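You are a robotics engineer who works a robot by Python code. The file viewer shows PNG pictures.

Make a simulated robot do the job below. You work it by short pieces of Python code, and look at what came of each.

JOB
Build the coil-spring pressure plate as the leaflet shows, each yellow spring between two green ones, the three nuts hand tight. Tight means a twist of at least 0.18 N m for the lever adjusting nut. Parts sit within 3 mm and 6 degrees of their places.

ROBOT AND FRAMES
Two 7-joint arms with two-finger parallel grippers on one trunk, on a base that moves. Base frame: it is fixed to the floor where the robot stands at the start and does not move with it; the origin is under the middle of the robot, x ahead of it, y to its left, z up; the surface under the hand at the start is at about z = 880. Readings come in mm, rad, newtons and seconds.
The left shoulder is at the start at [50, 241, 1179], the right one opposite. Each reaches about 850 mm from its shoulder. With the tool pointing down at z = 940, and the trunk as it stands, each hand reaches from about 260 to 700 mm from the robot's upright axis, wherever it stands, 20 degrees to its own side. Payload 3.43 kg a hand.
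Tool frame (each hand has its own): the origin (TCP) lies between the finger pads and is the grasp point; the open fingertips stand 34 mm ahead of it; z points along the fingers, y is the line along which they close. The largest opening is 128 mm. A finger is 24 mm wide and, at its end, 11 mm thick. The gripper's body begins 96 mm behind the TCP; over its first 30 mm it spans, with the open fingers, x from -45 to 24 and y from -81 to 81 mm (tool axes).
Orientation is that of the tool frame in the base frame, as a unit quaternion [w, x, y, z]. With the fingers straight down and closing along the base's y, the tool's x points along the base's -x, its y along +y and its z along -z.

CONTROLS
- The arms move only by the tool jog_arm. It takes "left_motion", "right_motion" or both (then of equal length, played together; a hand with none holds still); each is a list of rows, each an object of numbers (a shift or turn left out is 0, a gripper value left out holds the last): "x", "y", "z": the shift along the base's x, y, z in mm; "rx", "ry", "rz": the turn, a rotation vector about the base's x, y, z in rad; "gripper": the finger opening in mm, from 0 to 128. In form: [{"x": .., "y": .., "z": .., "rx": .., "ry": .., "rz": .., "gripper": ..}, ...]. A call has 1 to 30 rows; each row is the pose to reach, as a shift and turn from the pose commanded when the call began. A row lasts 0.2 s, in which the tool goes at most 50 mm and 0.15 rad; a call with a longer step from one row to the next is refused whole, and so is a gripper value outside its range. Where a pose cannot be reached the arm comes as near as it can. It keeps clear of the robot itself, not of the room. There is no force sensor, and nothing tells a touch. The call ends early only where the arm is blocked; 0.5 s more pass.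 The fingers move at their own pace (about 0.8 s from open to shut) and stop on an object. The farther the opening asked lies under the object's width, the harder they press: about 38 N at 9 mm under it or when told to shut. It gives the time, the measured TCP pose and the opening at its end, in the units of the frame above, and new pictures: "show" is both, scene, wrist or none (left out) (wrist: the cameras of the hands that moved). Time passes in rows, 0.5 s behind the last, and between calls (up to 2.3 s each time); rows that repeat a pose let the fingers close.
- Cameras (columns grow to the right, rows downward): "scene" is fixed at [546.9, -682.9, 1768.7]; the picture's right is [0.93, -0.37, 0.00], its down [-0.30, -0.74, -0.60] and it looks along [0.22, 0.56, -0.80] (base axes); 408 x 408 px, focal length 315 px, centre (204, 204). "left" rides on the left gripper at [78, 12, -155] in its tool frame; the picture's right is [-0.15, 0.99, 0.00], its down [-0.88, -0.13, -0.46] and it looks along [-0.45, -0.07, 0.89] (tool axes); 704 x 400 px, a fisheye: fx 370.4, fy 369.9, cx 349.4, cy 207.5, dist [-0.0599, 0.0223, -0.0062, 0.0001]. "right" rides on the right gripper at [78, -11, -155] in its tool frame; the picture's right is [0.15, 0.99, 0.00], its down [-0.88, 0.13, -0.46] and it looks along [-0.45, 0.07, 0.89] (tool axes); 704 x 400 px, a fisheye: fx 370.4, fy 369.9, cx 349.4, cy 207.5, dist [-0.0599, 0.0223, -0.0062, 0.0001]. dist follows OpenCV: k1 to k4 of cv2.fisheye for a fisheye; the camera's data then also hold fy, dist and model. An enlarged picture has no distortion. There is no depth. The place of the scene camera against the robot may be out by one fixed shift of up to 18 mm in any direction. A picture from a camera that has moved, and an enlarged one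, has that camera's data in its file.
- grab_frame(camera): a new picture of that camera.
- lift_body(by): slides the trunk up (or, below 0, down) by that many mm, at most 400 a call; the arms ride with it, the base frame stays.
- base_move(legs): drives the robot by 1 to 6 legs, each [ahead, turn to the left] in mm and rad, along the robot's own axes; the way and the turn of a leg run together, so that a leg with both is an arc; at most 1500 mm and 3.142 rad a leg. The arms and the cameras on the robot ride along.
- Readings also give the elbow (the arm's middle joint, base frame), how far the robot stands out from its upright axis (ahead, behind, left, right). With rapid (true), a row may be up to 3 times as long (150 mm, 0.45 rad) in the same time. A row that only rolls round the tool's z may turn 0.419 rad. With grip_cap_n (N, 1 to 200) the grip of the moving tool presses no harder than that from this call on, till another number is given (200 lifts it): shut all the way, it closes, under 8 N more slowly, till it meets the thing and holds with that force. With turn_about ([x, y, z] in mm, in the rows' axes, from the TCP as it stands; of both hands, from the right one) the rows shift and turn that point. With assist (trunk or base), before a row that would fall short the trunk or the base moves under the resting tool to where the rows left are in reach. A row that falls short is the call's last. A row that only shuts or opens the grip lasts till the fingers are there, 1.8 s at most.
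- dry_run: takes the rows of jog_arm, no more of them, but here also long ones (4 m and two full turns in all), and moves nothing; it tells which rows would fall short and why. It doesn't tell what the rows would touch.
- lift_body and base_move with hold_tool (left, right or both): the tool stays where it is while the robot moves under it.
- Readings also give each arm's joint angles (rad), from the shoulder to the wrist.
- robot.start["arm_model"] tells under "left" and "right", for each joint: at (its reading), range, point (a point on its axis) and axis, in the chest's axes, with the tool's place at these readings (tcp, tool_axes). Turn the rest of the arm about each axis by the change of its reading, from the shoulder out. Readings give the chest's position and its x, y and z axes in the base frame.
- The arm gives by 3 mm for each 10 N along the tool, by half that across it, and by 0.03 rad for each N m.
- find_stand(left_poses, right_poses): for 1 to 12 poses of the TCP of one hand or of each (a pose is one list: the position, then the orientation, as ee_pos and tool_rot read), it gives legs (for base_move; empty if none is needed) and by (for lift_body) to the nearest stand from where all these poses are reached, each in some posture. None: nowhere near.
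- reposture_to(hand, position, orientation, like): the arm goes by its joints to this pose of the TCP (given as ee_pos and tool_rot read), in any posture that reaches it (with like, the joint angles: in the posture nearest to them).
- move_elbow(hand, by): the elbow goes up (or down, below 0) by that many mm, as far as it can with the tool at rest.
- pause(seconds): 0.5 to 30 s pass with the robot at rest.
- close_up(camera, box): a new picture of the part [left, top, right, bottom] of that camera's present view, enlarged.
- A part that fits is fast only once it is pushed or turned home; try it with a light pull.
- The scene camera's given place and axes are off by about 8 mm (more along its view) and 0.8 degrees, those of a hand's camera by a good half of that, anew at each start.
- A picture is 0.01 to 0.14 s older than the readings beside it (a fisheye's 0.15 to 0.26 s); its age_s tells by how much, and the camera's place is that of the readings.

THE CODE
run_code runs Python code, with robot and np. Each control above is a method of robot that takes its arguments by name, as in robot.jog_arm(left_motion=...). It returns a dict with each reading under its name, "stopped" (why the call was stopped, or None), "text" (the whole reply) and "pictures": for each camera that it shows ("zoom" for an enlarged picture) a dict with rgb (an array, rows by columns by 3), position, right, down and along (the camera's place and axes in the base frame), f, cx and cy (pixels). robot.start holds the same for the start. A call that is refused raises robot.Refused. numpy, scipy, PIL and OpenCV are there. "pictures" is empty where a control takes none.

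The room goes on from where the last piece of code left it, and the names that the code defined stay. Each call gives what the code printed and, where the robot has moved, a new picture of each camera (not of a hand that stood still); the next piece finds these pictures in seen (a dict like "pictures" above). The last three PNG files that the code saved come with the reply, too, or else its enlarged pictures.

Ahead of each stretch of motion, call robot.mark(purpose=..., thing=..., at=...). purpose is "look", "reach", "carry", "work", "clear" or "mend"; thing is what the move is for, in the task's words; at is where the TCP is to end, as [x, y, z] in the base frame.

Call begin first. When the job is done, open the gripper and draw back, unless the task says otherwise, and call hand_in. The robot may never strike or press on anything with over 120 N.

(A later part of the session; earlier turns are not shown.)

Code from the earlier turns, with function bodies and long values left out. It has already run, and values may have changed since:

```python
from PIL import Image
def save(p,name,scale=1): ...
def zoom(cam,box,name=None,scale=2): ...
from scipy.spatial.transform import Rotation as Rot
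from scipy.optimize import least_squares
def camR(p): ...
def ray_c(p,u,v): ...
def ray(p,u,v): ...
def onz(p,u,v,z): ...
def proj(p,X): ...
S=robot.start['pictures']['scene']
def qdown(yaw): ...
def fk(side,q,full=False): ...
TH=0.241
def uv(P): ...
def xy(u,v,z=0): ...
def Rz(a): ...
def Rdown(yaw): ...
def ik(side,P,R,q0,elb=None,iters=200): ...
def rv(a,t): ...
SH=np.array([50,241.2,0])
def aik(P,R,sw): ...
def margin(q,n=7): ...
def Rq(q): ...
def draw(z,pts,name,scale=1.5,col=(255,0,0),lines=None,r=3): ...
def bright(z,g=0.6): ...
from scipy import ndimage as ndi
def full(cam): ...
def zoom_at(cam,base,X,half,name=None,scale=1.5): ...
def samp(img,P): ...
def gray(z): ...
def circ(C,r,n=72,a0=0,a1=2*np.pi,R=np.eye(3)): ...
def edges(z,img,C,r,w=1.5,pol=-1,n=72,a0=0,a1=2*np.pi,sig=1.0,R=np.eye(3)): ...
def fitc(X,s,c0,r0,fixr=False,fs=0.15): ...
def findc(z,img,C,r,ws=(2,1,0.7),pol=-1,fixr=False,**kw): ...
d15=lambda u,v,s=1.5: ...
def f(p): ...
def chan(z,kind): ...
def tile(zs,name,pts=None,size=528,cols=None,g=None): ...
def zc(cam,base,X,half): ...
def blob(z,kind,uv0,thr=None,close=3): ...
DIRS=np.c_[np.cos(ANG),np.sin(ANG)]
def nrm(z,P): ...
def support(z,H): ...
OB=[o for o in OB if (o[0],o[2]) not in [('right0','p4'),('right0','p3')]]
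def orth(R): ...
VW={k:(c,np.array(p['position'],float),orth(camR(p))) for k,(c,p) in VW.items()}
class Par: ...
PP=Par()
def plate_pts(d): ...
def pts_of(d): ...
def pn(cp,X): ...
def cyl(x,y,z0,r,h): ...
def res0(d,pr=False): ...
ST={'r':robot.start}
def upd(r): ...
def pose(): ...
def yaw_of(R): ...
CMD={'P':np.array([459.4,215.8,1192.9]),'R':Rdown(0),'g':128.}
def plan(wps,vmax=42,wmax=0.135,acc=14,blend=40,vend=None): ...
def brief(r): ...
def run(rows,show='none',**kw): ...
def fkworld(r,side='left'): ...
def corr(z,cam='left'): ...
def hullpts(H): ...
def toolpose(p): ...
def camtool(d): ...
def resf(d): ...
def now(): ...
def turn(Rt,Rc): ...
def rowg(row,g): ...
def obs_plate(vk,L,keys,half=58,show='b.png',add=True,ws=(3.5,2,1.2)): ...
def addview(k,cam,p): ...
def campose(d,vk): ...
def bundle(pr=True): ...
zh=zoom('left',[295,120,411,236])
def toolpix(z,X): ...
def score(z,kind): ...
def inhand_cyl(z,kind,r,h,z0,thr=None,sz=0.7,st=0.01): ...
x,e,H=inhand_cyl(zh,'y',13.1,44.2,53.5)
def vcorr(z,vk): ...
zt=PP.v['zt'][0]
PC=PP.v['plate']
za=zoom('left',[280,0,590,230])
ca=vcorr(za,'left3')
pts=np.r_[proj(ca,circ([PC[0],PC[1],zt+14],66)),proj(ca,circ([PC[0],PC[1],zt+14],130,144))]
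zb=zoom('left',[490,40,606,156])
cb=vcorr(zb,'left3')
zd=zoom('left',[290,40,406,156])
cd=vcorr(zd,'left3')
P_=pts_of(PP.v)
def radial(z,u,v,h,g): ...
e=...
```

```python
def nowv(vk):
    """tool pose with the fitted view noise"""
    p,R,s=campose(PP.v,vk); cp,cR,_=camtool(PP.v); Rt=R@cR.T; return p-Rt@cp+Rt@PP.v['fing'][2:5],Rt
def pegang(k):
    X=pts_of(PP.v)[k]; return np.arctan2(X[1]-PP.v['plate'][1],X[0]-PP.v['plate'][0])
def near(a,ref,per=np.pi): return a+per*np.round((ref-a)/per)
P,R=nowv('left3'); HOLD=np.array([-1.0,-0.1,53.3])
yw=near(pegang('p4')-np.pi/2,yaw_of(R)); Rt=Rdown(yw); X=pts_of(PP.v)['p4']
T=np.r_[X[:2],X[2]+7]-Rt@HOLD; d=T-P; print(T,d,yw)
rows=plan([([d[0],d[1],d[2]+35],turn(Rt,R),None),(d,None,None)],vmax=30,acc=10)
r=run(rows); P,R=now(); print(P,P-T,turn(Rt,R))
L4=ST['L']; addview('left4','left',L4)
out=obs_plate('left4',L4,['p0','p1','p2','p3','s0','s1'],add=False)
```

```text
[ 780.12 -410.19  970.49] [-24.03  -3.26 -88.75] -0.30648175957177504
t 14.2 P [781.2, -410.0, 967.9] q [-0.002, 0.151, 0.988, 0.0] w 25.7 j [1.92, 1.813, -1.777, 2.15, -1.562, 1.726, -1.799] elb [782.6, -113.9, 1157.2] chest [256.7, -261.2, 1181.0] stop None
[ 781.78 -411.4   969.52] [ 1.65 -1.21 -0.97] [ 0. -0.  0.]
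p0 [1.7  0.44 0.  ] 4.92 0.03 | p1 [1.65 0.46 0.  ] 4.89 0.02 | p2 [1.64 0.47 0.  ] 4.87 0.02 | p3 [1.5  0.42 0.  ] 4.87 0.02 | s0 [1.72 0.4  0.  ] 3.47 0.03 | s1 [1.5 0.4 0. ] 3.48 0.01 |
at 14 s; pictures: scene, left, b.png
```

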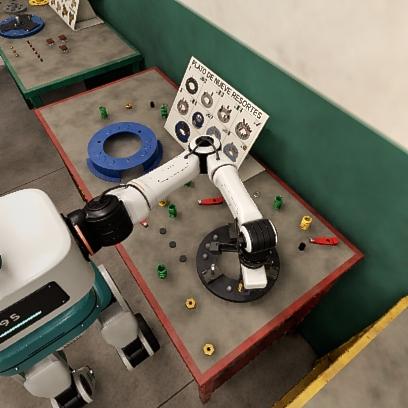

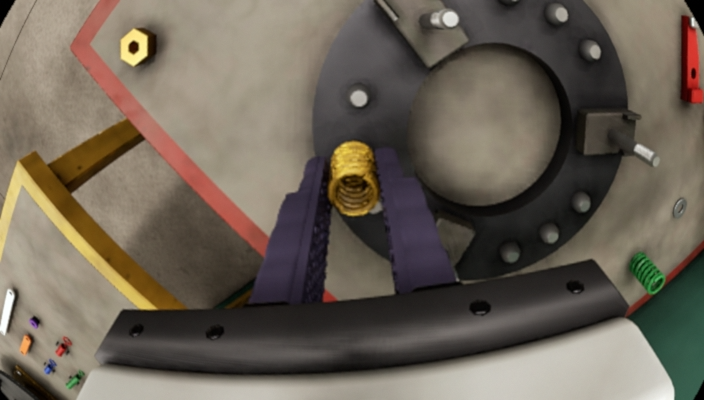

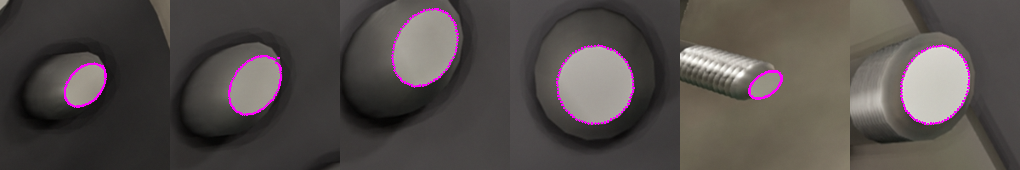

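```python
OB.extend(out)
NS=np.array([.9,.9,.9,1.2,1.2,1.2])
def addview(k,cam,p):
    VW[k]=(cam,np.array(p['position'],float),orth(camR(p))); PP.add('n_'+k,np.zeros(6),NS)
for k in PP.v:
    if k.startswith('n_'): PP.pr[k]=(np.zeros(6),NS)
bundle()
for k in ('left3','left4'): P,R=nowv(k); print(P,Rot.from_matrix(R@Rdown(yw).T).as_rotvec()*1e3)
X=pts_of(PP.v)['p4']; print(X-(P+R@HOLD))
```

```text
scene [ 7.64 -4.3  13.22 -8.79 -0.32 -7.56  1.06] [1.86 1.95 3.79 1.74 1.7  1.28 3.59]
left [ -1.97   1.83  -3.97 -12.79  -3.67  -2.31  -0.44] [0.42 0.48 0.86 1.09 1.07 0.97 1.73]
right [ 0.66 -2.77  6.51  2.32  2.6   4.54  4.57] [0.9  0.94 1.5  1.67 1.24 0.97 3.37]
zt [880.96] [1.09]
spring [13.24 44.48] [0.08 0.24]
plate [ 811.25 -316.74    1.26] [0.78 0.71 0.  ]
pm [98.27  0.38 29.31 92.21 87.65] [0.17 0.   0.55 0.15 0.54]
cover [597.8  265.89   2.63  47.88] [0.68 0.61 0.   0.34]
W2 [765.6   80.15] [0.81 0.64]
Y1 [486.68 478.87] [0.73 0.82]
G1 [566.53 518.51] [0.83 0.93]
G2 [810.03 424.47] [1.03 0.81]
G3 [770.14  29.49] [0.99 1.07]
Y2 [664.43 -19.73] [0.73 0.66]
G4 [683.13 -79.18] [0.75 0.65]
G5 [ 588.03 -273.52] [0.72 0.68]
G6 [1026.7  -176.45] [1.12 0.89]
Y3 [1070.15 -280.56] [1.35 1.12]
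fing [11.49  1.1   0.   -0.17 -0.08] [0.11 0.15 0.38 0.37 0.49]
n_left0 [-0.22 -0.49  0.46 -1.18 -0.5   0.02] [0.65 0.65 0.63 0.93 1.01 0.86]
n_left1 [ 0.8  -0.01  0.54  0.32 -0.21 -1.09] [0.67 0.65 0.57 1.12 1.06 0.98]
n_left2 [-0.26  0.41 -0.83  0.22  0.67  0.27] [0.79 0.66 0.65 1.17 1.1  1.13]
n_left3 [ 0.43  0.27  0.46 -0.33 -0.03  0.54] [0.62 0.65 0.55 1.06 0.99 0.83]
n_left4 [-0.86 -0.29  0.05 -0.27  0.35  0.75] [0.61 0.64 0.57 0.97 1.02 0.83]
cost 40.02883308565753
[ 804.69 -406.75 1059.39] [-2.3  -5.28 32.48]
[ 780.91 -411.62  969.54] [-0.61  2.97 -0.63]
[-0.03  1.61 -5.96]
at 14 s; pictures: none, as the robot has not moved
```

```python
zt=PP.v['zt'][0]; HP=14.
def loc(keys=None,vk=None,show=None,keep=False,minn=3):
    """locate the hand from the plate's pegs and studs"""
    P,R=now(); L=ST['L']; vk=vk or 'v%d'%int(ST['r']['clock']*10); addview(vk,'left',L)
    out=obs_plate(vk,L,keys,add=False,show=show); Pn=pts_of(PP.v)
    f=lambda d:np.concatenate([(pn(campose(d,vk),Pn[k])[0]-m)/0.0005 for _,_,k,m in out])
    o=PP.solve(f,free=['n_'+vk]); P2,R2=nowv(vk); print('loc',len(out),PP.v['n_'+vk],'rms',np.round(np.sqrt(np.mean(f(PP.v)**2)),2),P2,Rot.from_matrix(R2@Rdown(yaw_of(R2)).T).as_rotvec()*1e3)
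    ST['vk']=vk; ST['out']=out
    return P2,R2
P,R=nowv('left4'); d=np.r_[X[:2],zt+HP+0.2]-(P+R@HOLD); print(d)
rows=[dict(x=d[0],y=d[1],z=-2.),dict(x=d[0],y=d[1],z=-7.),dict(x=d[0],y=d[1],z=-13.),dict(x=d[0],y=d[1],z=-18.),dict(x=d[0],y=d[1],z=d[2])]
r=run(rows); P,R=loc(['p1','p2','p3','s0','s1']); print(np.r_[X[:2],zt+HP]-(P+R@HOLD))
zh=zoom('left',[295,120,411,236]); print(inhand_cyl(zh,'y',13.1,44.2,53.5,sz=20)[0])
z=zc('scene',corr(S,'scene'),X,34); tile([zh,z],'a.png')
```

```text
[ -0.03   1.61 -21.08]
t 15.4 P [780.8, -407.7, 951.2] q [0.001, 0.151, 0.988, -0.001] w 25.7 j [1.957, 1.833, -1.871, 2.164, -1.613, 1.684, -1.803] elb [780.1, -109.9, 1152.0] chest [256.6, -260.2, 1182.2] stop None
p1 [0.75 1.39 0.  ] 4.89 0.03 | p2 [0.83 1.24 0.  ] 4.87 0.02 | p3 [1.15 1.3  0.  ] 4.87 0.02 | s0 [0.9  1.89 0.  ] 3.49 0.02 | s1 [0.85 1.15 0.  ] 3.48 0.01 | 
loc 5 [-0.69 -1.01 -0.05 -0.69  1.82 -2.6 ] rms 0.4 [ 780.07 -409.55  951.77] [-2.88 -1.99  0.  ]
[ 0.53 -0.34 -3.51]
[-0.65 -0.   51.84  0.01]
at 15 s; pictures: scene, left, a.png
```

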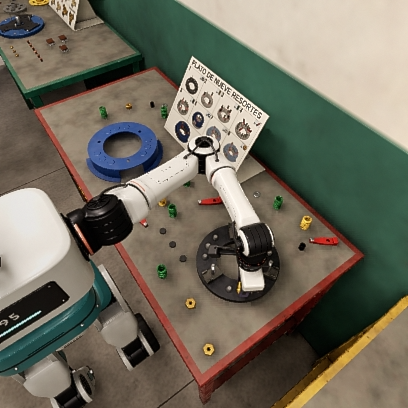

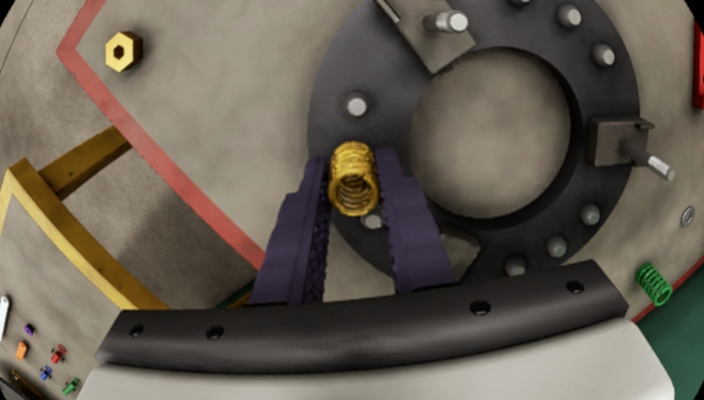

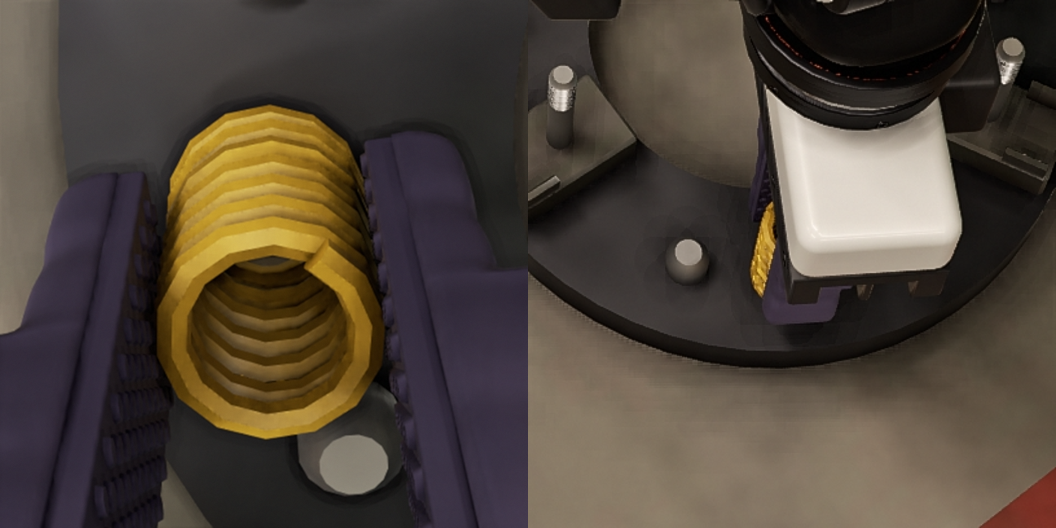

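```python
vk=ST['vk']; L=ST['L']
Xw=np.r_[PP.v['plate'][:2]+64*np.array([np.cos(1.0),np.sin(1.0)]),zt+8]
z=zc('left',vcorr(L,vk),Xw,58); c=vcorr(z,vk)
a=1.0; rs=np.linspace(55,85,301); Xs=np.c_[PP.v['plate'][0]+rs*np.cos(a),PP.v['plate'][1]+rs*np.sin(a),rs*0+zt]
I=samp(ndi.gaussian_filter(gray(z),1),proj(c,Xs)); g=np.gradient(ndi.gaussian_filter1d(I,1.5))
k0=g.argmin(); k1=k0+20+g[k0+20:].argmax(); print(rs[k0],rs[k1]); Q=proj(c,Xs[[k0,k1]])
for h in (14,15,16,17,18): print(h,np.linalg.norm(onz(c,*Q[1],zt+h)[:2]-PP.v['plate'][:2]))
draw(bright(z),Q,'a.png',1)
```

```text
63.7 77.8
14 66.70154913736032
15 65.91631928418656
16 65.1322857741599
17 64.34949233599065
18 63.56798478144076
at 15 s; pictures: a.png
```

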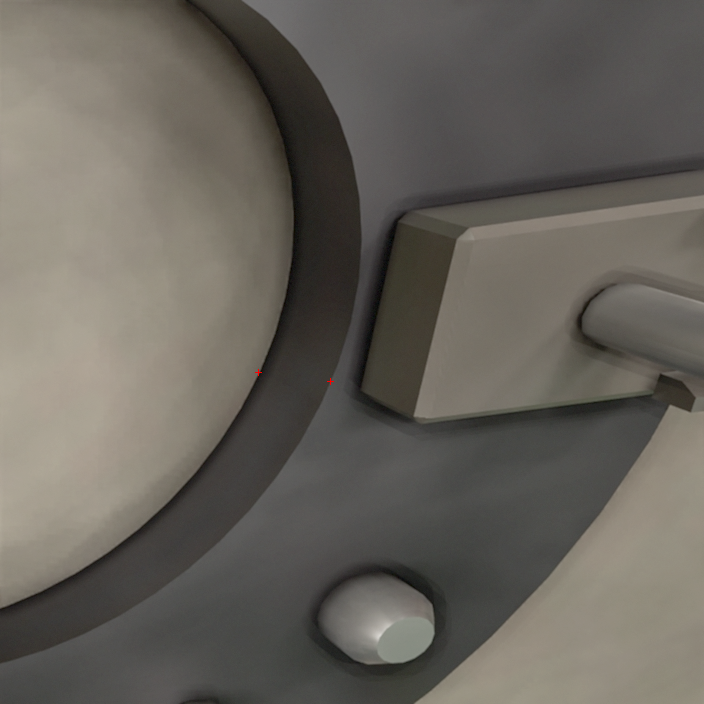

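```python
HP=17.7
OB.extend(ST['out'])
zw=zoom('scene',[190,220,408,408]); cw=corr(zw,'scene')
print('wall',[uv(onz(cw,u/2,v/2,0)) for u,v in [(402,517),(490,625)]],'corner',uv(onz(cw,650/2,244/2,zt)),uv(onz(cw,45/2,735/2,zt)))
def shoulder():
    r=ST['r']; C=np.array(r['chest axes']).T; return C@SH+r['chest position']
def release(g,up,n=2):
    rows=[dict(gripper=float(g))]+[dict(z=float(z_)) for z_ in up]
    return rows
P,R=nowv(ST['vk'])
robot.mark(purpose='clear',thing='yellow spring',at=[780,-410,1020])
r=run([dict(gripper=42.)])
T=np.r_[PP.v['Y3'],1000]; d=T-P; Rt=Rdown(0.35)
rows=plan([([0,0,35],None,None),([0,0,80],None,None),([d[0],d[1],80],turn(Rt,R),48),(d,None,None)],blend=30)
print(len(rows),robot.dry_run(left_motion=rows)['text'])
robot.mark(purpose='reach',thing='yellow spring',at=[1070,-281,934])
r=run(rows)
```

```text
wall [array([1065.69, -703.08]), array([1061.96, -874.14])] corner [1047.95 -708.47] [ 435.21 -710.07]
t 16.2 P [778.5, -406.8, 947.7] q [-0.001, 0.152, 0.988, 0.001] w 42.0 j [1.95, 1.833, -1.876, 2.166, -1.614, 1.677, -1.801] elb [780.1, -109.9, 1152.0] chest [256.7, -260.3, 1182.0] stop None
13 every row is in reach
t 19.3 P [1071.9, -280.0, 997.7] q [-0.005, -0.175, 0.985, 0.001] w 48.0 j [1.552, 1.632, -1.309, 0.827, -1.733, 1.758, -2.313] elb [803.3, -162.7, 1184.0] chest [257.3, -260.2, 1179.2] stop None
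at 19 s; pictures: scene, left, 141_zoom.png
```

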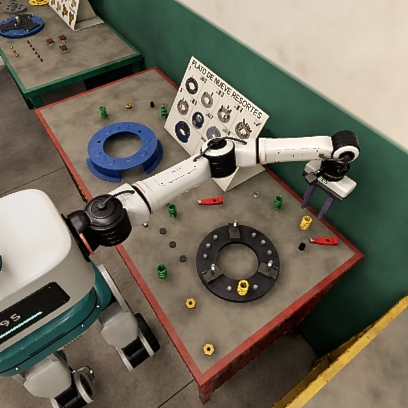

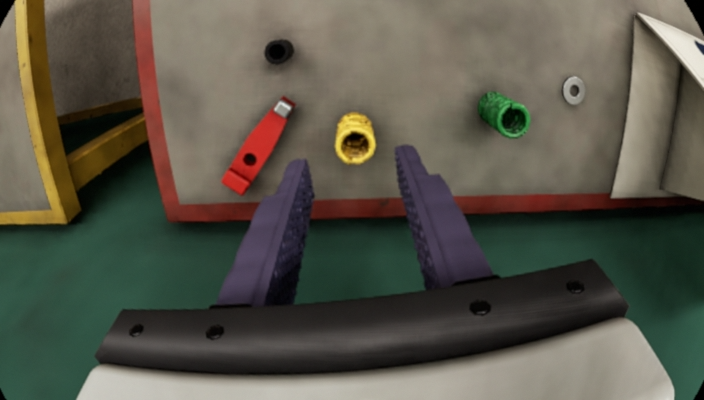

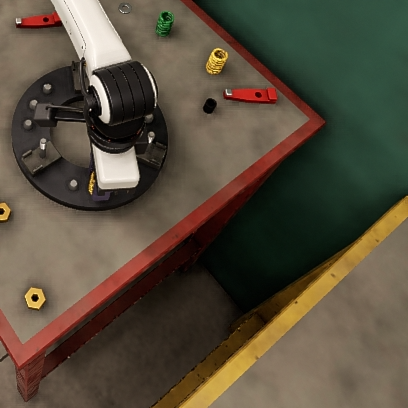

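```python
def here():
    """new view; its place is the mean of the three readings"""
    P,R=now(); r=ST['r']; vk='v%d'%int(r['clock']*10); addview(vk,'left',ST['L']); ST['vk']=vk
    Pf,Rf=fkworld(r); Pe=np.array(r['left_ee_pos']); off=R@PP.v['fing'][2:5]
    Pm=(P+Pf+off+Pe+off)/3; PP.v['n_'+vk][:3]=Pm-P
    print('here',Pm,'cam',P-Pm,'fk',Pf+off-Pm,'ee',Pe+off-Pm,'tilt',Rot.from_matrix(R@Rdown(yaw_of(R)).T).as_rotvec()*1e3,'yaw',round(yaw_of(R),4))
    return nowv(vk)
def vz(X,half=58):
    z=zc('left',vcorr(ST['L'],ST['vk']),X,half); return z,vcorr(z,ST['vk'])
def meas_cyl(xy0,kind,r,h,z0=None,thr=None,free=False):
    z0=zt if z0 is None else z0; X=np.r_[xy0[:2],z0+h/2]; z,c=vz(X); H=blob(z,kind,proj(c,X)[0],thr); m=support(z,H); cp=campose(PP.v,ST['vk'])
    f=lambda p:((pn(cp,cyl(p[0],p[1],z0,*(p[2:] if free else (r,h))))@DIRS.T).max(0)-m)/0.002
    o=least_squares(f,list(X[:2])+([r,h] if free else []),loss='cauchy')
    print('cyl',o.x,'moved',o.x[:2]-X[:2],'res',np.round(np.median(np.abs(o.fun)),2),np.round(np.max(np.abs(o.fun)),2)); ST['z']=z; ST['H']=H; ST['m']=m
    return o.x
P,R=here()
y3=meas_cyl(PP.v['Y3'],'y',13.15,44.4); OB.append((ST['vk'],'cyl','Y3',ST['m']))
meas_cyl(PP.v['G6'],'g',13.15,44.4); OB.append((ST['vk'],'cyl','G6',ST['m']))
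Lc=vcorr(ST['L'],ST['vk'])
s3=meas_cyl(onz(Lc,279,51,zt+12),'k',8,22,free=True); zs3=ST['z']; Hs3=ST['H']
Xw=onz(Lc,574,90,zt+2.5); zw,cw=vz(Xw)
Cw,rw,e,Qw=findc(cw,gray(zw),Xw,5.5,ws=(2.5,1.2),pol=1); print(Cw,rw,e)
zl3,cl3=vz(onz(Lc,258,146,zt+8))
tile([zs3,zw],'a.png',[hullpts(Hs3),Qw],g=0.6); draw(bright(zl3,0.8),[],'b.png',1.5)
```

```text
here [1072.61 -279.47  998.41] cam [1.42 0.38 0.41] fk [-0.77  0.31  0.22] ee [-0.65 -0.68 -0.63] tilt [1.01 6.24 0.01] yaw 0.3491
cyl [1069.71 -278.63] moved [-0.44  1.93] res 0.27 1.1
cyl [1025.75 -174.91] moved [-0.95  1.54] res 0.18 0.94
cyl [1019.37 -344.47    9.32   17.09] moved [0.85 0.03] res 0.33 2.58
[ 986.71 -102.73  883.46] 5.49840991849324 0.037249803216571564
at 19 s; pictures: a.png, b.png
```

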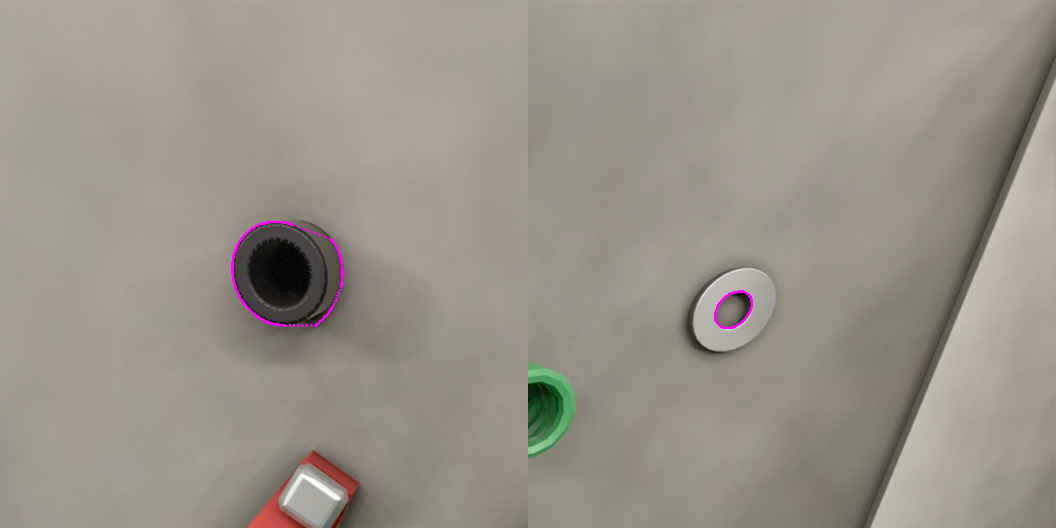

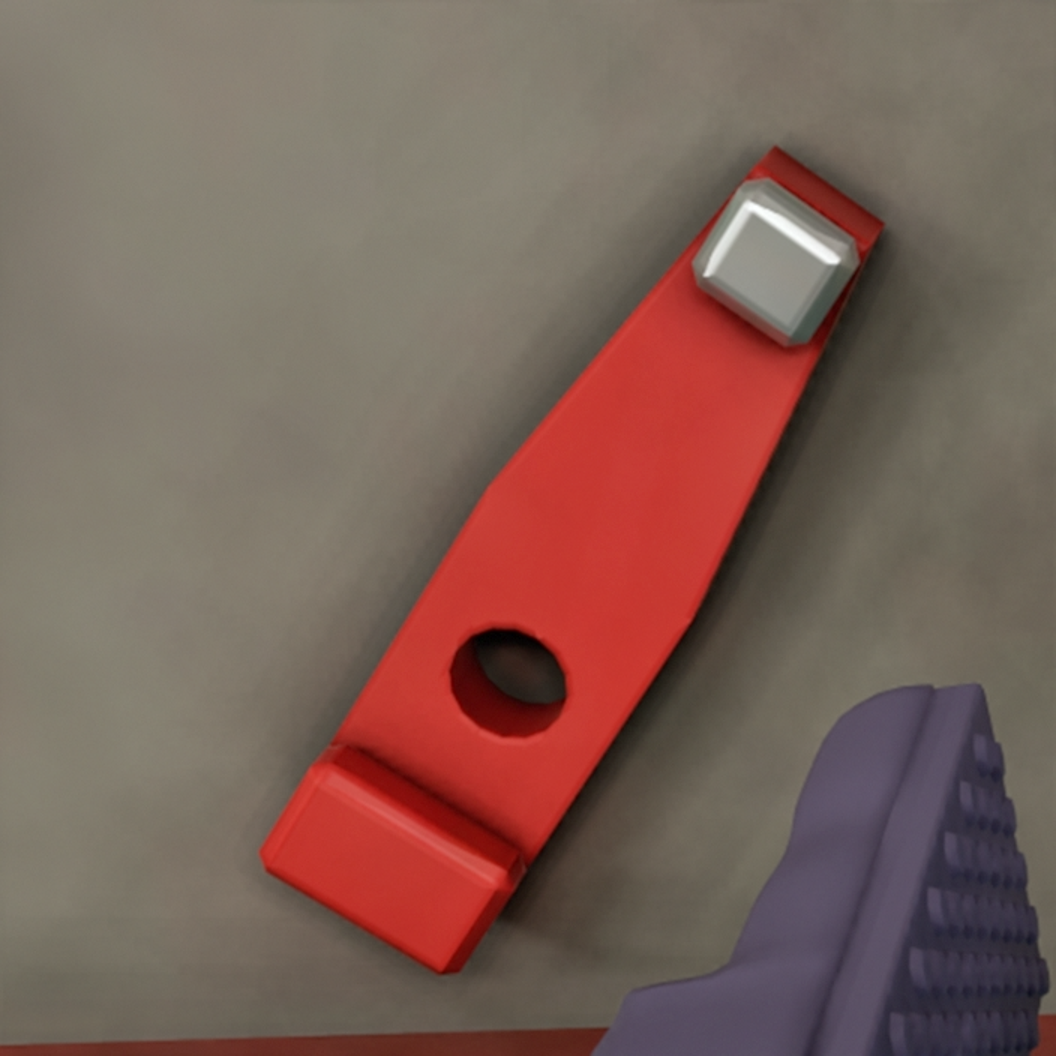

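```python
KEEP={'L3':(zl3,cl3),'S3':s3[:2],'W3':Cw[:2]}
def pick(xy_,ztcp,yaw=None,gopen=44,gshut=20,**kw):
    P,R=nowv(ST['vk']); Rt=Rdown(yaw_of(R) if yaw is None else yaw); d=np.r_[xy_[:2],ztcp]-P
    rows=plan([([d[0],d[1],d[2]*0.55],turn(Rt,R),gopen),(d,None,gopen)],vmax=25,acc=10)
    rows+=[rowg(rows[-1],gshut)]
    r=run(rows,**kw); return here()
def carry(T,yaw,zsafe,g=None,up=35,vmax=42,check=True,via=None):
    P,R=nowv(ST['vk']); d=T-P; w=turn(Rdown(yaw_of(R)),R)+[0,0,yaw-near(yaw_of(R),ST.get('yaw',0),2*np.pi)]
    w=turn(Rdown(yaw),R) if abs(w[2])<3.0 else w
    h=zsafe-P[2]; wps=[]
    if h>up+10: wps.append(([0,0,up],None,None))
    if h>3: wps.append(([0,0,h],None,None))
    for V in (via or []): f=np.linalg.norm((V-P)[:2])/(np.linalg.norm((V-P)[:2])+np.linalg.norm((T-V)[:2])); wps.append((V-P,w*f,None))
    if zsafe-T[2]>3: wps+=[([d[0],d[1],h],w,g),(d,None,None)]
    else: wps.append((d,w,g))
    rows=plan(wps,blend=30,vmax=vmax)
    if check:
        t=robot.dry_run(left_motion=rows)['text']
        if not t.startswith('every row is in reach'): raise RuntimeError(t)
    ST['yaw']=yaw
    return run(rows)
def held_spring(kind,z0):
    zh=zoom('left',[295,120,411,236]); x,e,H=inhand_cyl(zh,kind,13.1,44.2,z0); print('held',x,np.round(np.median(np.abs(e)),2),np.round(np.abs(e).max(),2)); ST['zh']=zh; return x[:3]
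def visible(keys=None,w=None):
    """plate features that the fingers and the gripper's body leave free"""
    P,R=toolpose(ST['L']); c=corr(ST['L']); Pn=plate_pts(PP.v); w=ST['r']['left_width']; out=[]
    for k in keys or Pn:
        u,v=proj(c,Pn[k])[0]; T=R.T@(Pn[k]-P); C=camtool(PP.v)[0]
        if not(30<u<674 and 8<v<300-(u-110)*0.085): continue
        hit=False
        for zz_ in np.linspace(-96,55,30):
            Q=C+(T-C)*(zz_-C[2])/(T[2]-C[2])
            if zz_<T[2] and abs(Q[0])<18 and abs(Q[1])<w/2+(4 if zz_>36 else 17 if zz_>10 else 28) and (zz_>-5 or abs(Q[1])>w/2-5): hit=True
        if not hit: out.append(k)
    return out
ST['yaw']=0.35
P,R=pick(y3,934.5); HOLD=held_spring('y',P[2]-zt)
X=pts_of(PP.v)['p7']; T=np.r_[X[:2],X[2]+7]-Rdown(0.35)@HOLD
robot.mark(purpose='carry',thing='yellow spring',at=[X[0],X[1],952])
r=carry(T,0.35,1000); now(); ks=visible(); print(ks)
P,R=loc(ks,show='b.png'); print(X-(P+R@HOLD))
```

```text
t 21.3 P [1067.5, -279.4, 930.1] q [0.0, -0.174, 0.985, 0.0] w 25.9 j [1.422, 1.677, -1.504, 0.895, -1.506, 1.517, -2.278] elb [797.5, -146.6, 1181.0] chest [257.3, -260.2, 1179.2] stop None
here [1068.85 -279.55  931.33] cam [ 1.13 -0.74  0.69] fk [0.16 0.75 0.46] ee [-1.29 -0.01 -1.15] tilt [-2.78 -2.34  0.  ] yaw 0.3477
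held [ 0.52 -0.56 50.3   0.  ] 0.35 1.88
t 23.5 P [905.0, -295.8, 970.0] q [-0.001, -0.177, 0.984, 0.0] w 25.9 j [1.546, 2.059, -1.478, 1.815, -1.541, 1.639, -1.73] elb [741.5, -44.1, 1186.8] chest [257.4, -261.2, 1180.0] stop None
['s0', 's2', 'p6', 'p8']
s0 [1.65 0.11 0.  ] 3.37 0.01 | s2 [1.11 4.86 0.  ] 3.37 0.01 | p6 [0.53 3.24 0.  ] 4.76 0.02 | p8 [0.64 1.63 0.  ] 4.76 0.02 | 
loc 4 [-2.19 -2.61  4.86 -0.24  0.09 -2.5 ] rms 0.53 [ 905.11 -296.79  975.22] [ 2.31 -0.54 -0.  ]
[  2.37   1.84 -14.64]
at 23 s; pictures: scene, left, b.png
```

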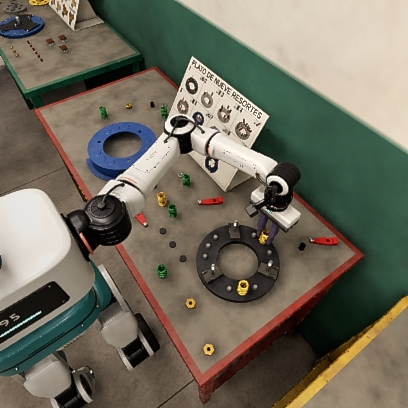

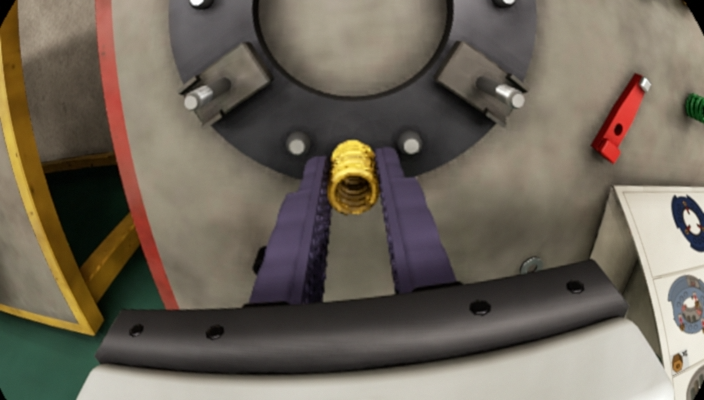

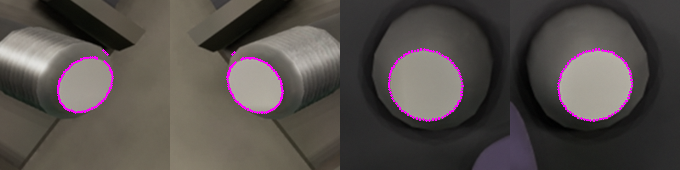

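```python
old=ST['L']; print(old['position'],old['age_s'])
g=robot.grab_frame(camera='left'); print(g['text']); print(g['pictures']['left']['position'],g['pictures']['left']['age_s'])
print(seen['left']['position'],seen['left']['age_s'])
P,R=loc(ks,vk='again'); print(X-(P+R@HOLD)); held_spring('y',50.3)
```

```text
[ 830.2 -310.6 1125.2] 0.231
taken
[ 830.2 -310.6 1125.2] 0.231
[ 830.2 -310.6 1125.2] 0.231
s0 [1.65 0.11 0.  ] 3.37 0.01 | s2 [-0.02 -3.74  0.  ] 3.46 0.21 | BAD p6 [0.53 3.24 0.  ] 4.76 0.02 | p8 [0.65 1.63 0.  ] 4.76 0.02 | 
loc 3 [-1.98 -2.34  4.59 -1.1   0.43 -1.47] rms 0.84 [ 905.24 -296.58  974.91] [ 1.45 -0.19 -0.  ]
[  2.25   1.67 -14.33]
held [ 0.52 -0.32 50.24  0.  ] 0.38 1.5
at 23 s; pictures: 168_zoom.png, 169_zoom.png, 170_zoom.png
```

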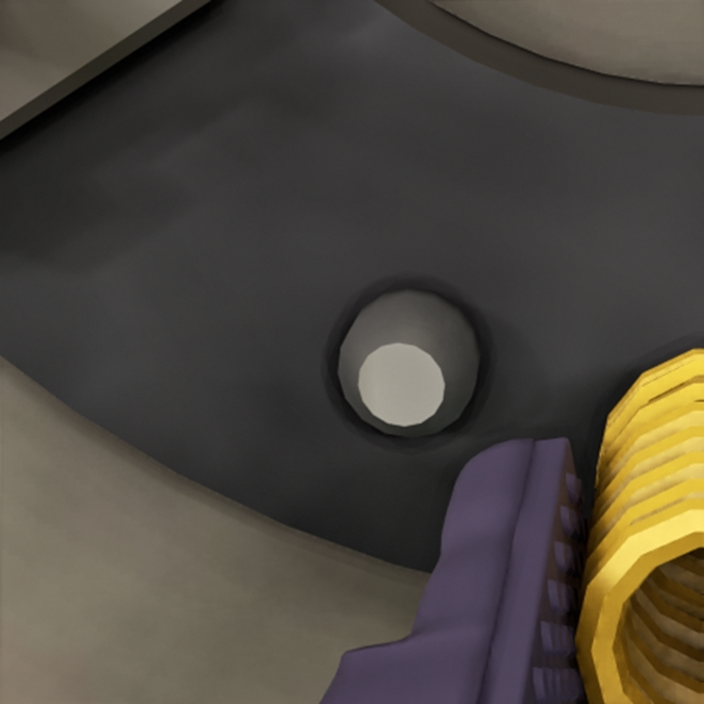

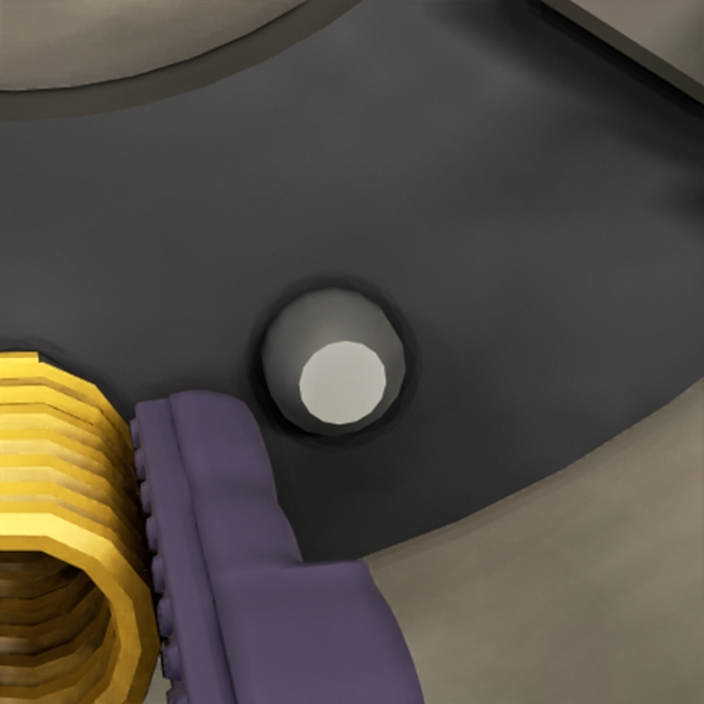

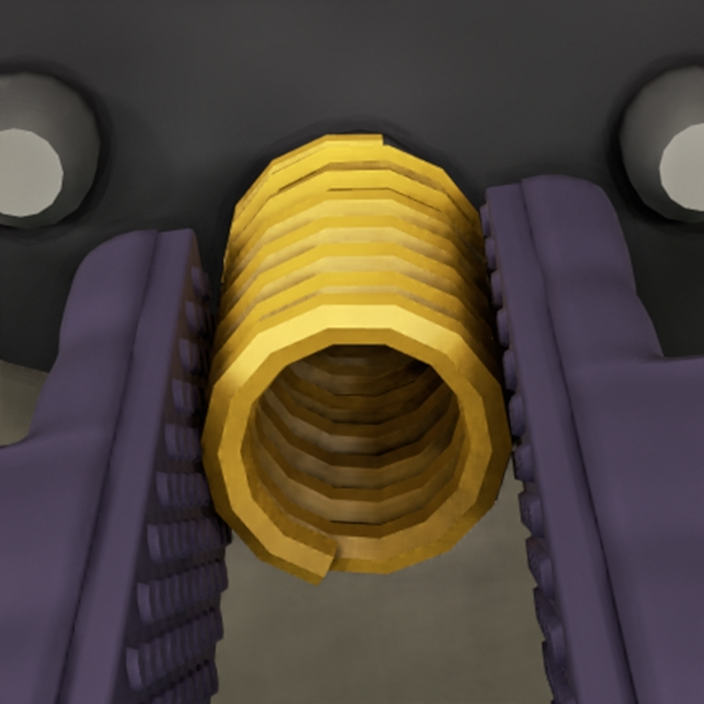

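```python
r=upd(robot.pause(seconds=0.5)); brief(r)
P,R=loc(ks); print(X-(P+R@HOLD)); print(ST['L']['position'],ST['L']['age_s']); Image.new('RGB',(8,8)).save('a.png')
```

```text
t 24.0 P [904.9, -295.7, 970.1] q [0.0, -0.177, 0.984, 0.001] w 25.9 j [1.546, 2.061, -1.478, 1.817, -1.543, 1.639, -1.73] elb [741.5, -44.1, 1186.8] chest [257.3, -261.3, 1180.0] stop None
s0 [0.64 2.51 0.  ] 3.47 0.02 | s2 [1.07 2.58 0.  ] 3.47 0.02 | p6 [0.91 2.71 0.  ] 4.86 0.02 | p8 [0.7  2.66 0.  ] 4.87 0.02 | 
loc 4 [-0.85 -2.39 -0.01 -0.52  0.03 -2.23] rms 0.35 [ 906.34 -296.44  970.5 ] [ 2.44 -1.17 -0.  ]
[ 1.1   1.48 -9.92]
[ 830.  -310.5 1125.3] 0.205
at 24 s; pictures: scene, a.png
```

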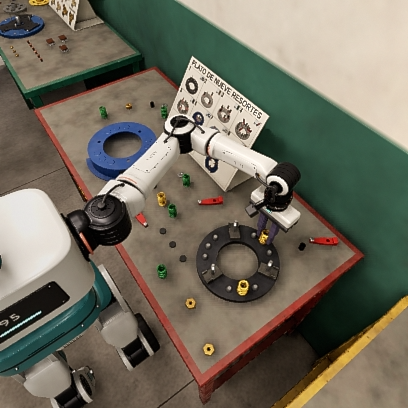

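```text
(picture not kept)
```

```python
OB.extend(ST['out'])
def settle(): return upd(robot.pause(seconds=0.5))
def insert(d,lead=2.):
    """shift sideways in the first row, then straight down by -d[2]"""
    D=-d[2]; zs=[lead]; 
    while D-zs[-1]>9: zs.append(zs[-1]+min(7,3+2*len(zs)))
    zs+=[(zs[-1]+D)/2+0.5,D]
    return [dict(x=float(d[0]),y=float(d[1]),z=-float(z_)) for z_ in zs]
d=np.r_[X[:2],zt+HP]-(P+R@HOLD); print(d)
r=run(insert(d)); P,R=here(); print('left to go',np.r_[X[:2],zt+HP]-(P+R@HOLD))
if abs((zt+HP)-(P+R@HOLD)[2])<2:
    robot.mark(purpose='clear',thing='yellow spring',at=[X[0],X[1],1030])
    r=run([dict(gripper=42.)])
def base_uv():
    r=ST['r']; C=np.array(r['chest axes']); return np.r_[uv(r['chest position']),np.arctan2(C[0,1],C[0,0])]
RAIL=TH-np.pi/2; U0=184.
def rail_plan(v):
    """one leg to the place v on the line along the table; gives the leg and the base pose at its end"""
    u0,v0,h=base_uv(); L=v0-v; e=h-RAIL
    # end heading error e1: trade the miss in u against it
    e1=((U0-u0)-L*e/2)*(L/2)/((L/2)**2+350**2); du=L*(e+e1)/2
    return [float(L),float(e1-e)],np.array([u0+du,v,RAIL+e1])
def pre(T,yaw,end):
    """pose to take now so that the hand arrives at T, yaw"""
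    u0,v0,h=base_uv(); A=Rz(h-end[2]); return xy(u0,v0)+A@(T-xy(end[0],end[1])),yaw+h-end[2]
def drive(leg):
    r=upd(robot.base_move(legs=[leg])); brief(r); print('base',base_uv()-[0,0,RAIL],r.get('cut short')); return r
leg,end=rail_plan(40); T,yw=pre(np.r_[PP.v['Y2'],1030],0.35,end); print(leg,end,T,yw)
robot.mark(purpose='reach',thing='yellow spring',at=[*PP.v['Y2'],934])
r=carry(T,yw,1030,g=46); r=drive(leg); ST['yaw']=0.35
settle(); P,R=here(); y2=meas_cyl(PP.v['Y2'],'y',13.15,44.4)
```

```text
[  1.1    1.48 -21.53]
t 25.2 P [907.7, -292.9, 949.9] q [0.0, -0.177, 0.984, 0.0] w 25.9 j [1.531, 2.065, -1.538, 1.81, -1.552, 1.564, -1.74] elb [741.6, -43.7, 1187.7] chest [255.1, -261.6, 1180.3] stop None
here [ 907.7  -293.31  949.71] cam [1.41 0.39 0.37] fk [-1.47 -0.64 -0.64] ee [0.06 0.25 0.28] tilt [ 1.41 -0.87 -0.  ] yaw 0.3571
left to go [-0.24 -1.6  -0.74]
t 25.8 P [907.8, -290.9, 947.5] q [0.001, -0.178, 0.984, 0.001] w 42.0 j [1.531, 2.068, -1.543, 1.812, -1.553, 1.559, -1.742] elb [735.9, -41.9, 1186.2] chest [256.5, -261.3, 1181.1] stop None
[-354.9682155798316, -0.03449611860685809] [181.75  40.    -1.33] [ 757.2  -346.04 1030.  ] 0.3844961186068582
t 28.1 P [757.4, -346.0, 1029.2] q [0.001, -0.191, 0.982, 0.002] w 44.6 j [1.421, 2.035, -1.131, 2.293, -1.316, 1.754, -1.161] elb [747.0, -52.0, 1206.8] chest [258.0, -261.6, 1179.7] stop None
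t 30.5 P [662.0, -17.2, 1028.8] q [0.0, -0.17, 0.985, 0.001] w 44.6 j [1.422, 2.037, -1.133, 2.293, -1.316, 1.752, -1.164] elb [661.7, 275.8, 1206.2] chest [168.3, 90.9, 1179.4] stop None
base [185.13  48.1   -0.01] None
here [ 663.61  -15.99 1028.65] cam [ 1.56  0.43 -0.11] fk [-0.71  0.34 -0.83] ee [-0.86 -0.77  0.93] tilt [ 2.32 -0.29 -0.  ] yaw 0.3404
cyl [663.5  -20.45] moved [-0.93 -0.71] res 0.24 0.77
at 31 s; pictures: scene, right, left, 186_zoom.png
```

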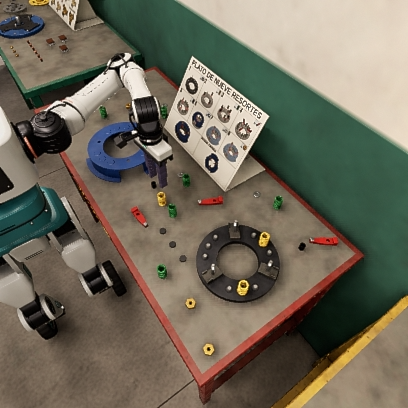

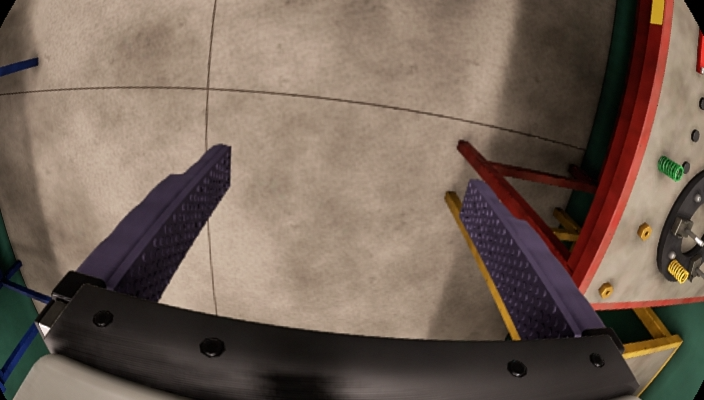

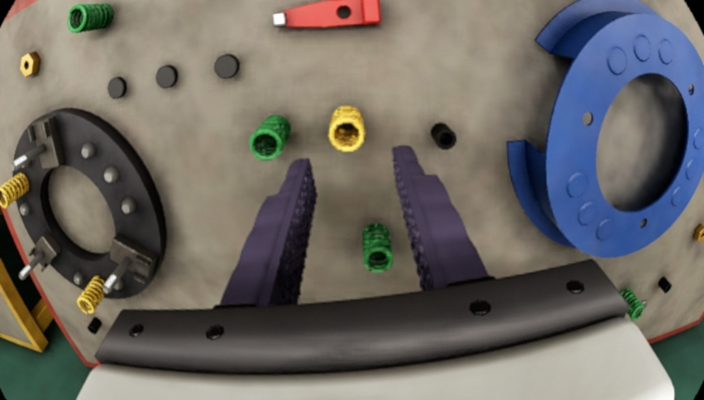

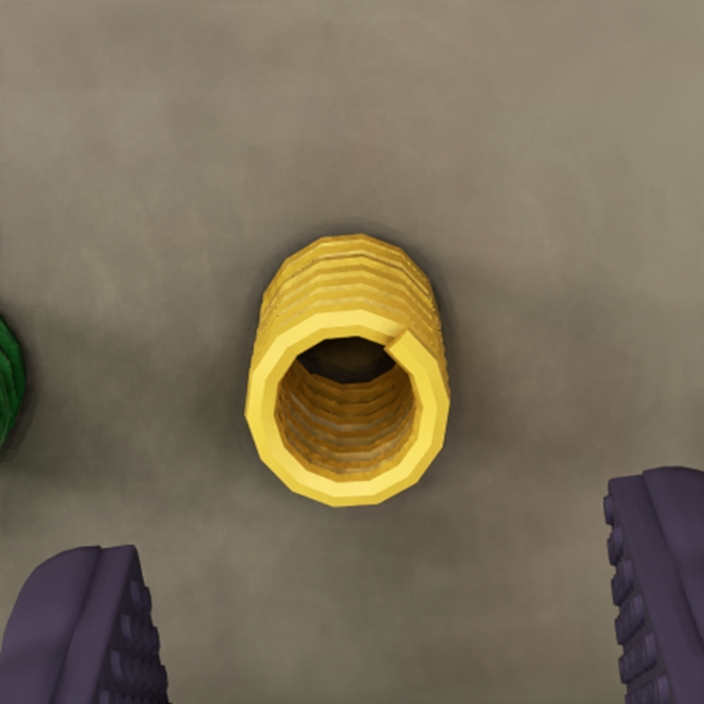

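```python
vk=ST['vk']; OB.append((vk,'cyl','Y2',ST['m']))
for k in ('G4','G3'): meas_cyl(PP.v[k],'g',13.15,44.4); OB.append((vk,'cyl',k,ST['m']))
def obs_holes(keys,vk):
    for k in keys:
        X=pts_of(PP.v)[k]; z,c=vz(X); C,rr,e,Q=findc(c,chan(z,'b'),X,5.9,ws=(3,1.5),pol=1); print(k,C-X,round(rr,2),round(e,2)); OB.append((vk,'pt',k,nrm(z,proj(c,C))[0]))
obs_holes(['h0','h1','h2'],vk)
out=obs_plate(vk,ST['L'],['p0','p1','p2'],show=None)
Lc=vcorr(ST['L'],vk); KEEP['S2']=meas_cyl(onz(Lc,443,136,zt+10),'k',8.8,20,free=True)[:2]; KEEP['S2z']=(ST['z'],vcorr(ST['z'],vk))
_plan=plan
def plan(wps,**kw):
    rows=_plan(wps,**kw); g0=CMD['g']; gs=[w[2] for w in wps if w[2] is not None]
    if gs:
        first=next((i for i,x in enumerate(rows) if abs(x['gripper']-g0)>0.1*abs(gs[-1]-g0)+1e-6),None)
        for x in rows: x.pop('gripper')
        if first is not None and abs(gs[-1]-g0)>=3: rows[first]['gripper']=float(gs[-1])
    return rows
P,R=pick(y2,934.0,gopen=46); HOLD=held_spring('y',P[2]-zt)
X=pts_of(PP.v)['p1']; T=np.r_[X[:2],X[2]+7]-Rdown(0.35)@HOLD
robot.mark(purpose='carry',thing='yellow spring',at=[X[0],X[1],952])
r=carry(T,0.35,1010); settle(); now(); ks=visible(); print(ks)
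P,R=loc(ks,show='b.png'); print(X-(P+R@HOLD))
```

```text
cyl [682.19 -79.71] moved [-0.94 -0.54] res 0.24 0.73
cyl [769.47  28.47] moved [-0.67 -1.02] res 0.17 0.48
h0 [-0.26  0.59  0.  ] 5.99 0.12
h1 [-0.56  0.29  0.  ] 5.99 0.1
h2 [-0.28  0.22  0.  ] 6.0 0.05
p0 [-0.05  0.91  0.  ] 4.88 0.04 | p1 [0.15 0.99 0.  ] 4.89 0.04 | p2 [0.28 1.17 0.  ] 4.91 0.05 | 
cyl [656.74  61.43   8.93  20.92] moved [-0.09  0.13] res 0.08 0.63
t 33.2 P [662.6, -20.1, 935.1] q [0.0, -0.17, 0.985, 0.001] w 25.9 j [1.314, 2.044, -1.421, 2.335, -1.539, 1.435, -1.159] elb [664.7, 279.2, 1208.4] chest [167.3, 90.1, 1176.4] stop None
here [663.12 -20.65 934.94] cam [ 0.64 -0.04  0.49] fk [-0.18 -0.36 -0.73] ee [-0.46  0.4   0.24] tilt [ 2.5  -0.22 -0.  ] yaw 0.3409
held [-0.38  0.14 53.62  0.01] 0.22 1.53
t 35.9 P [745.1, -242.1, 969.8] q [0.0, -0.175, 0.985, -0.002] w 25.9 j [1.325, 1.264, -1.171, 1.497, -1.658, 1.724, -1.237] elb [719.0, 57.0, 1160.7] chest [168.0, 90.9, 1179.0] stop None
['p2', 's1', 'p3', 'p4', 'p5']
p2 [-0.2   2.53  0.  ] 4.86 0.02 | s1 [-0.23  2.68  0.  ] 3.48 0.02 | p3 [-0.29  2.63  0.  ] 4.87 0.02 | p4 [ 2.63 -1.92  0.  ] 5.32 0.2 | BAD p5 [-0.36  2.63  0.  ] 4.89 0.02 | 
loc 4 [ 0.11 -2.51  0.27 -0.06 -0.03  0.37] rms 0.29 [ 745.57 -241.63  970.17] [-3.97 -2.26  0.  ]
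[-1.09 -2.66 -6.27]
at 36 s; pictures: scene, left, b.png
```

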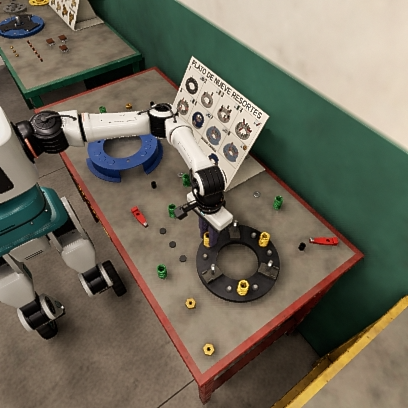

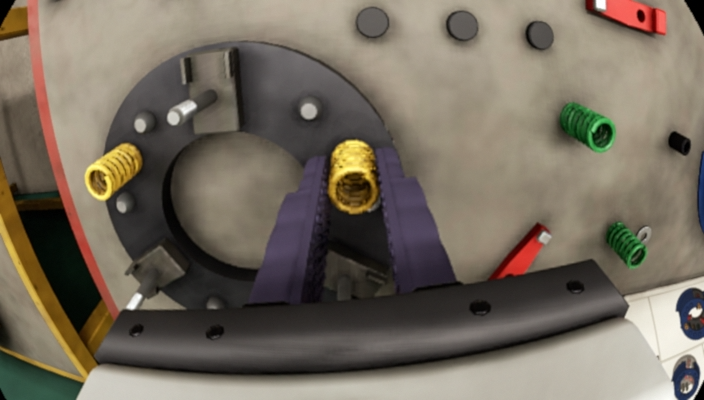

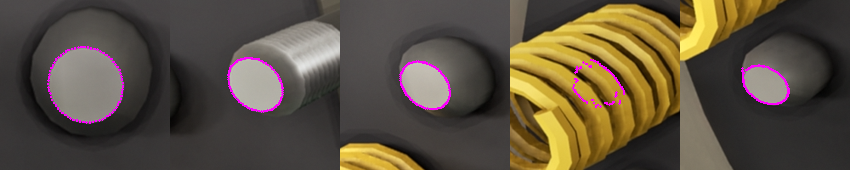

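```python
OB.extend(ST['out']); vk=ST['vk']
for k in ('G4','G3'): meas_cyl(PP.v[k],'g',13.15,44.4); OB.append((vk,'cyl',k,ST['m']))
used={o[0] for o in OB}; print(used)
def prune():
    used={o[0] for o in OB}|{ST['vk']}
    for k in list(VW):
        if k not in used: VW.pop(k); PP.v.pop('n_'+k,None); PP.pr.pop('n_'+k,None)
prune()
for k,s in {'left1':[1.2,1.2,3,2,2,2],'left3':[2,3,.9,1.2,1.2,3],'left4':[1.5,1.5,2,2,2,2],'v154':[1.2,1.2,1.5,2,2,2],'v193':[1.5,1.5,3,2,2,2]}.items():
    if 'n_'+k in PP.pr: PP.pr['n_'+k]=(np.zeros(6),np.array(s,float))
bundle(); zt=PP.v['zt'][0]
P,R=nowv(vk); HOLD=held_spring('y',934.94-zt); X=pts_of(PP.v)['p1']; print(X-(P+R@HOLD))
```

```text
cyl [683.17 -78.73] moved [0.05 0.45] res 0.24 1.23
cyl [770.69  30.63] moved [0.55 1.14] res 0.35 0.86
{'v364', 'scene0', 'v240', 'v193', 'v310', 'left4', 'left3', 'right0', 'left0', 'v154', 'left2', 'left1'}
scene [ 8.74 -4.56 15.13 -7.85 -2.   -8.28  1.95] [1.66 1.74 3.66 1.56 1.52 1.14 3.49]
left [ -1.84   1.78  -4.45 -12.4   -3.98  -3.43   0.65] [0.39 0.44 0.81 0.73 0.78 0.89 1.28]
right [ 0.63 -1.69  7.13  2.86  4.49  3.65  4.64] [0.74 0.9  1.45 1.61 0.98 0.91 3.19]
zt [882.37] [0.95]
spring [13.19 44.14] [0.05 0.2 ]
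plate [ 811.26 -315.06    1.27] [0.65 0.59 0.  ]
pm [98.01  0.38 28.57 91.97 86.75] [0.13 0.   0.34 0.12 0.34]
cover [597.64 266.23   2.63  47.37] [0.63 0.61 0.   0.3 ]
W2 [764.92  80.62] [0.7 0.6]
Y1 [486.54 478.63] [0.75 0.83]
G1 [566.06 518.18] [0.8  0.91]
G2 [808.79 424.48] [0.94 0.78]
G3 [769.68  29.65] [0.63 0.57]
Y2 [664.15 -19.48] [0.57 0.53]
G4 [683.02 -78.67] [0.57 0.51]
G5 [ 588.37 -272.28] [0.62 0.59]
G6 [1025.24 -175.22] [0.85 0.7 ]
Y3 [1069.13 -278.48] [0.93 0.78]
fing [11.5   1.14  0.15 -0.1  -0.07] [0.11 0.15 0.37 0.37 0.49]
n_left0 [ 0.12 -0.17  0.76 -0.94 -0.8  -0.18] [0.63 0.63 0.59 0.83 0.99 0.74]
n_left1 [ 1.01  0.16  0.75  0.52  0.27 -1.76] [0.76 0.77 0.69 1.71 1.58 1.25]
n_left2 [ 0.14  0.4  -0.83  0.19  0.5   0.25] [0.79 0.68 0.63 1.17 1.1  1.14]
n_left3 [ 0.97  1.9   0.24 -0.18 -0.29  1.72] [0.57 0.63 0.43 1.07 0.94 0.85]
n_left4 [-0.3   1.11 -0.07  0.39 -0.01  2.  ] [0.53 0.55 0.46 1.07 1.15 0.8 ]
n_v154 [-0.09  0.4  -0.07 -0.21  1.75 -1.55] [0.52 0.54 0.45 1.04 1.1  0.8 ]
n_v193 [-1.29 -0.06 -0.15 -0.19  0.84  0.04] [0.79 0.81 0.91 1.81 1.83 1.93]
n_v240 [-0.67 -0.7  -0.16  0.04 -0.06 -1.31] [0.49 0.52 0.41 1.08 1.04 0.79]
n_v310 [-0.65  0.64  0.59 -0.6  -0.49  1.08] [0.43 0.44 0.4  0.79 0.89 0.69]
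n_v364 [ 0.68 -1.17  0.06 -0.26  0.19  1.38] [0.43 0.46 0.4  0.8  0.94 0.67]
cost 64.91913255324191
held [-0.06  0.05 52.57  0.  ] 0.22 0.96
[-1.12 -2.5  -6.41]
at 36 s; pictures: 211_zoom.png, 212_zoom.png, 213_zoom.png
```

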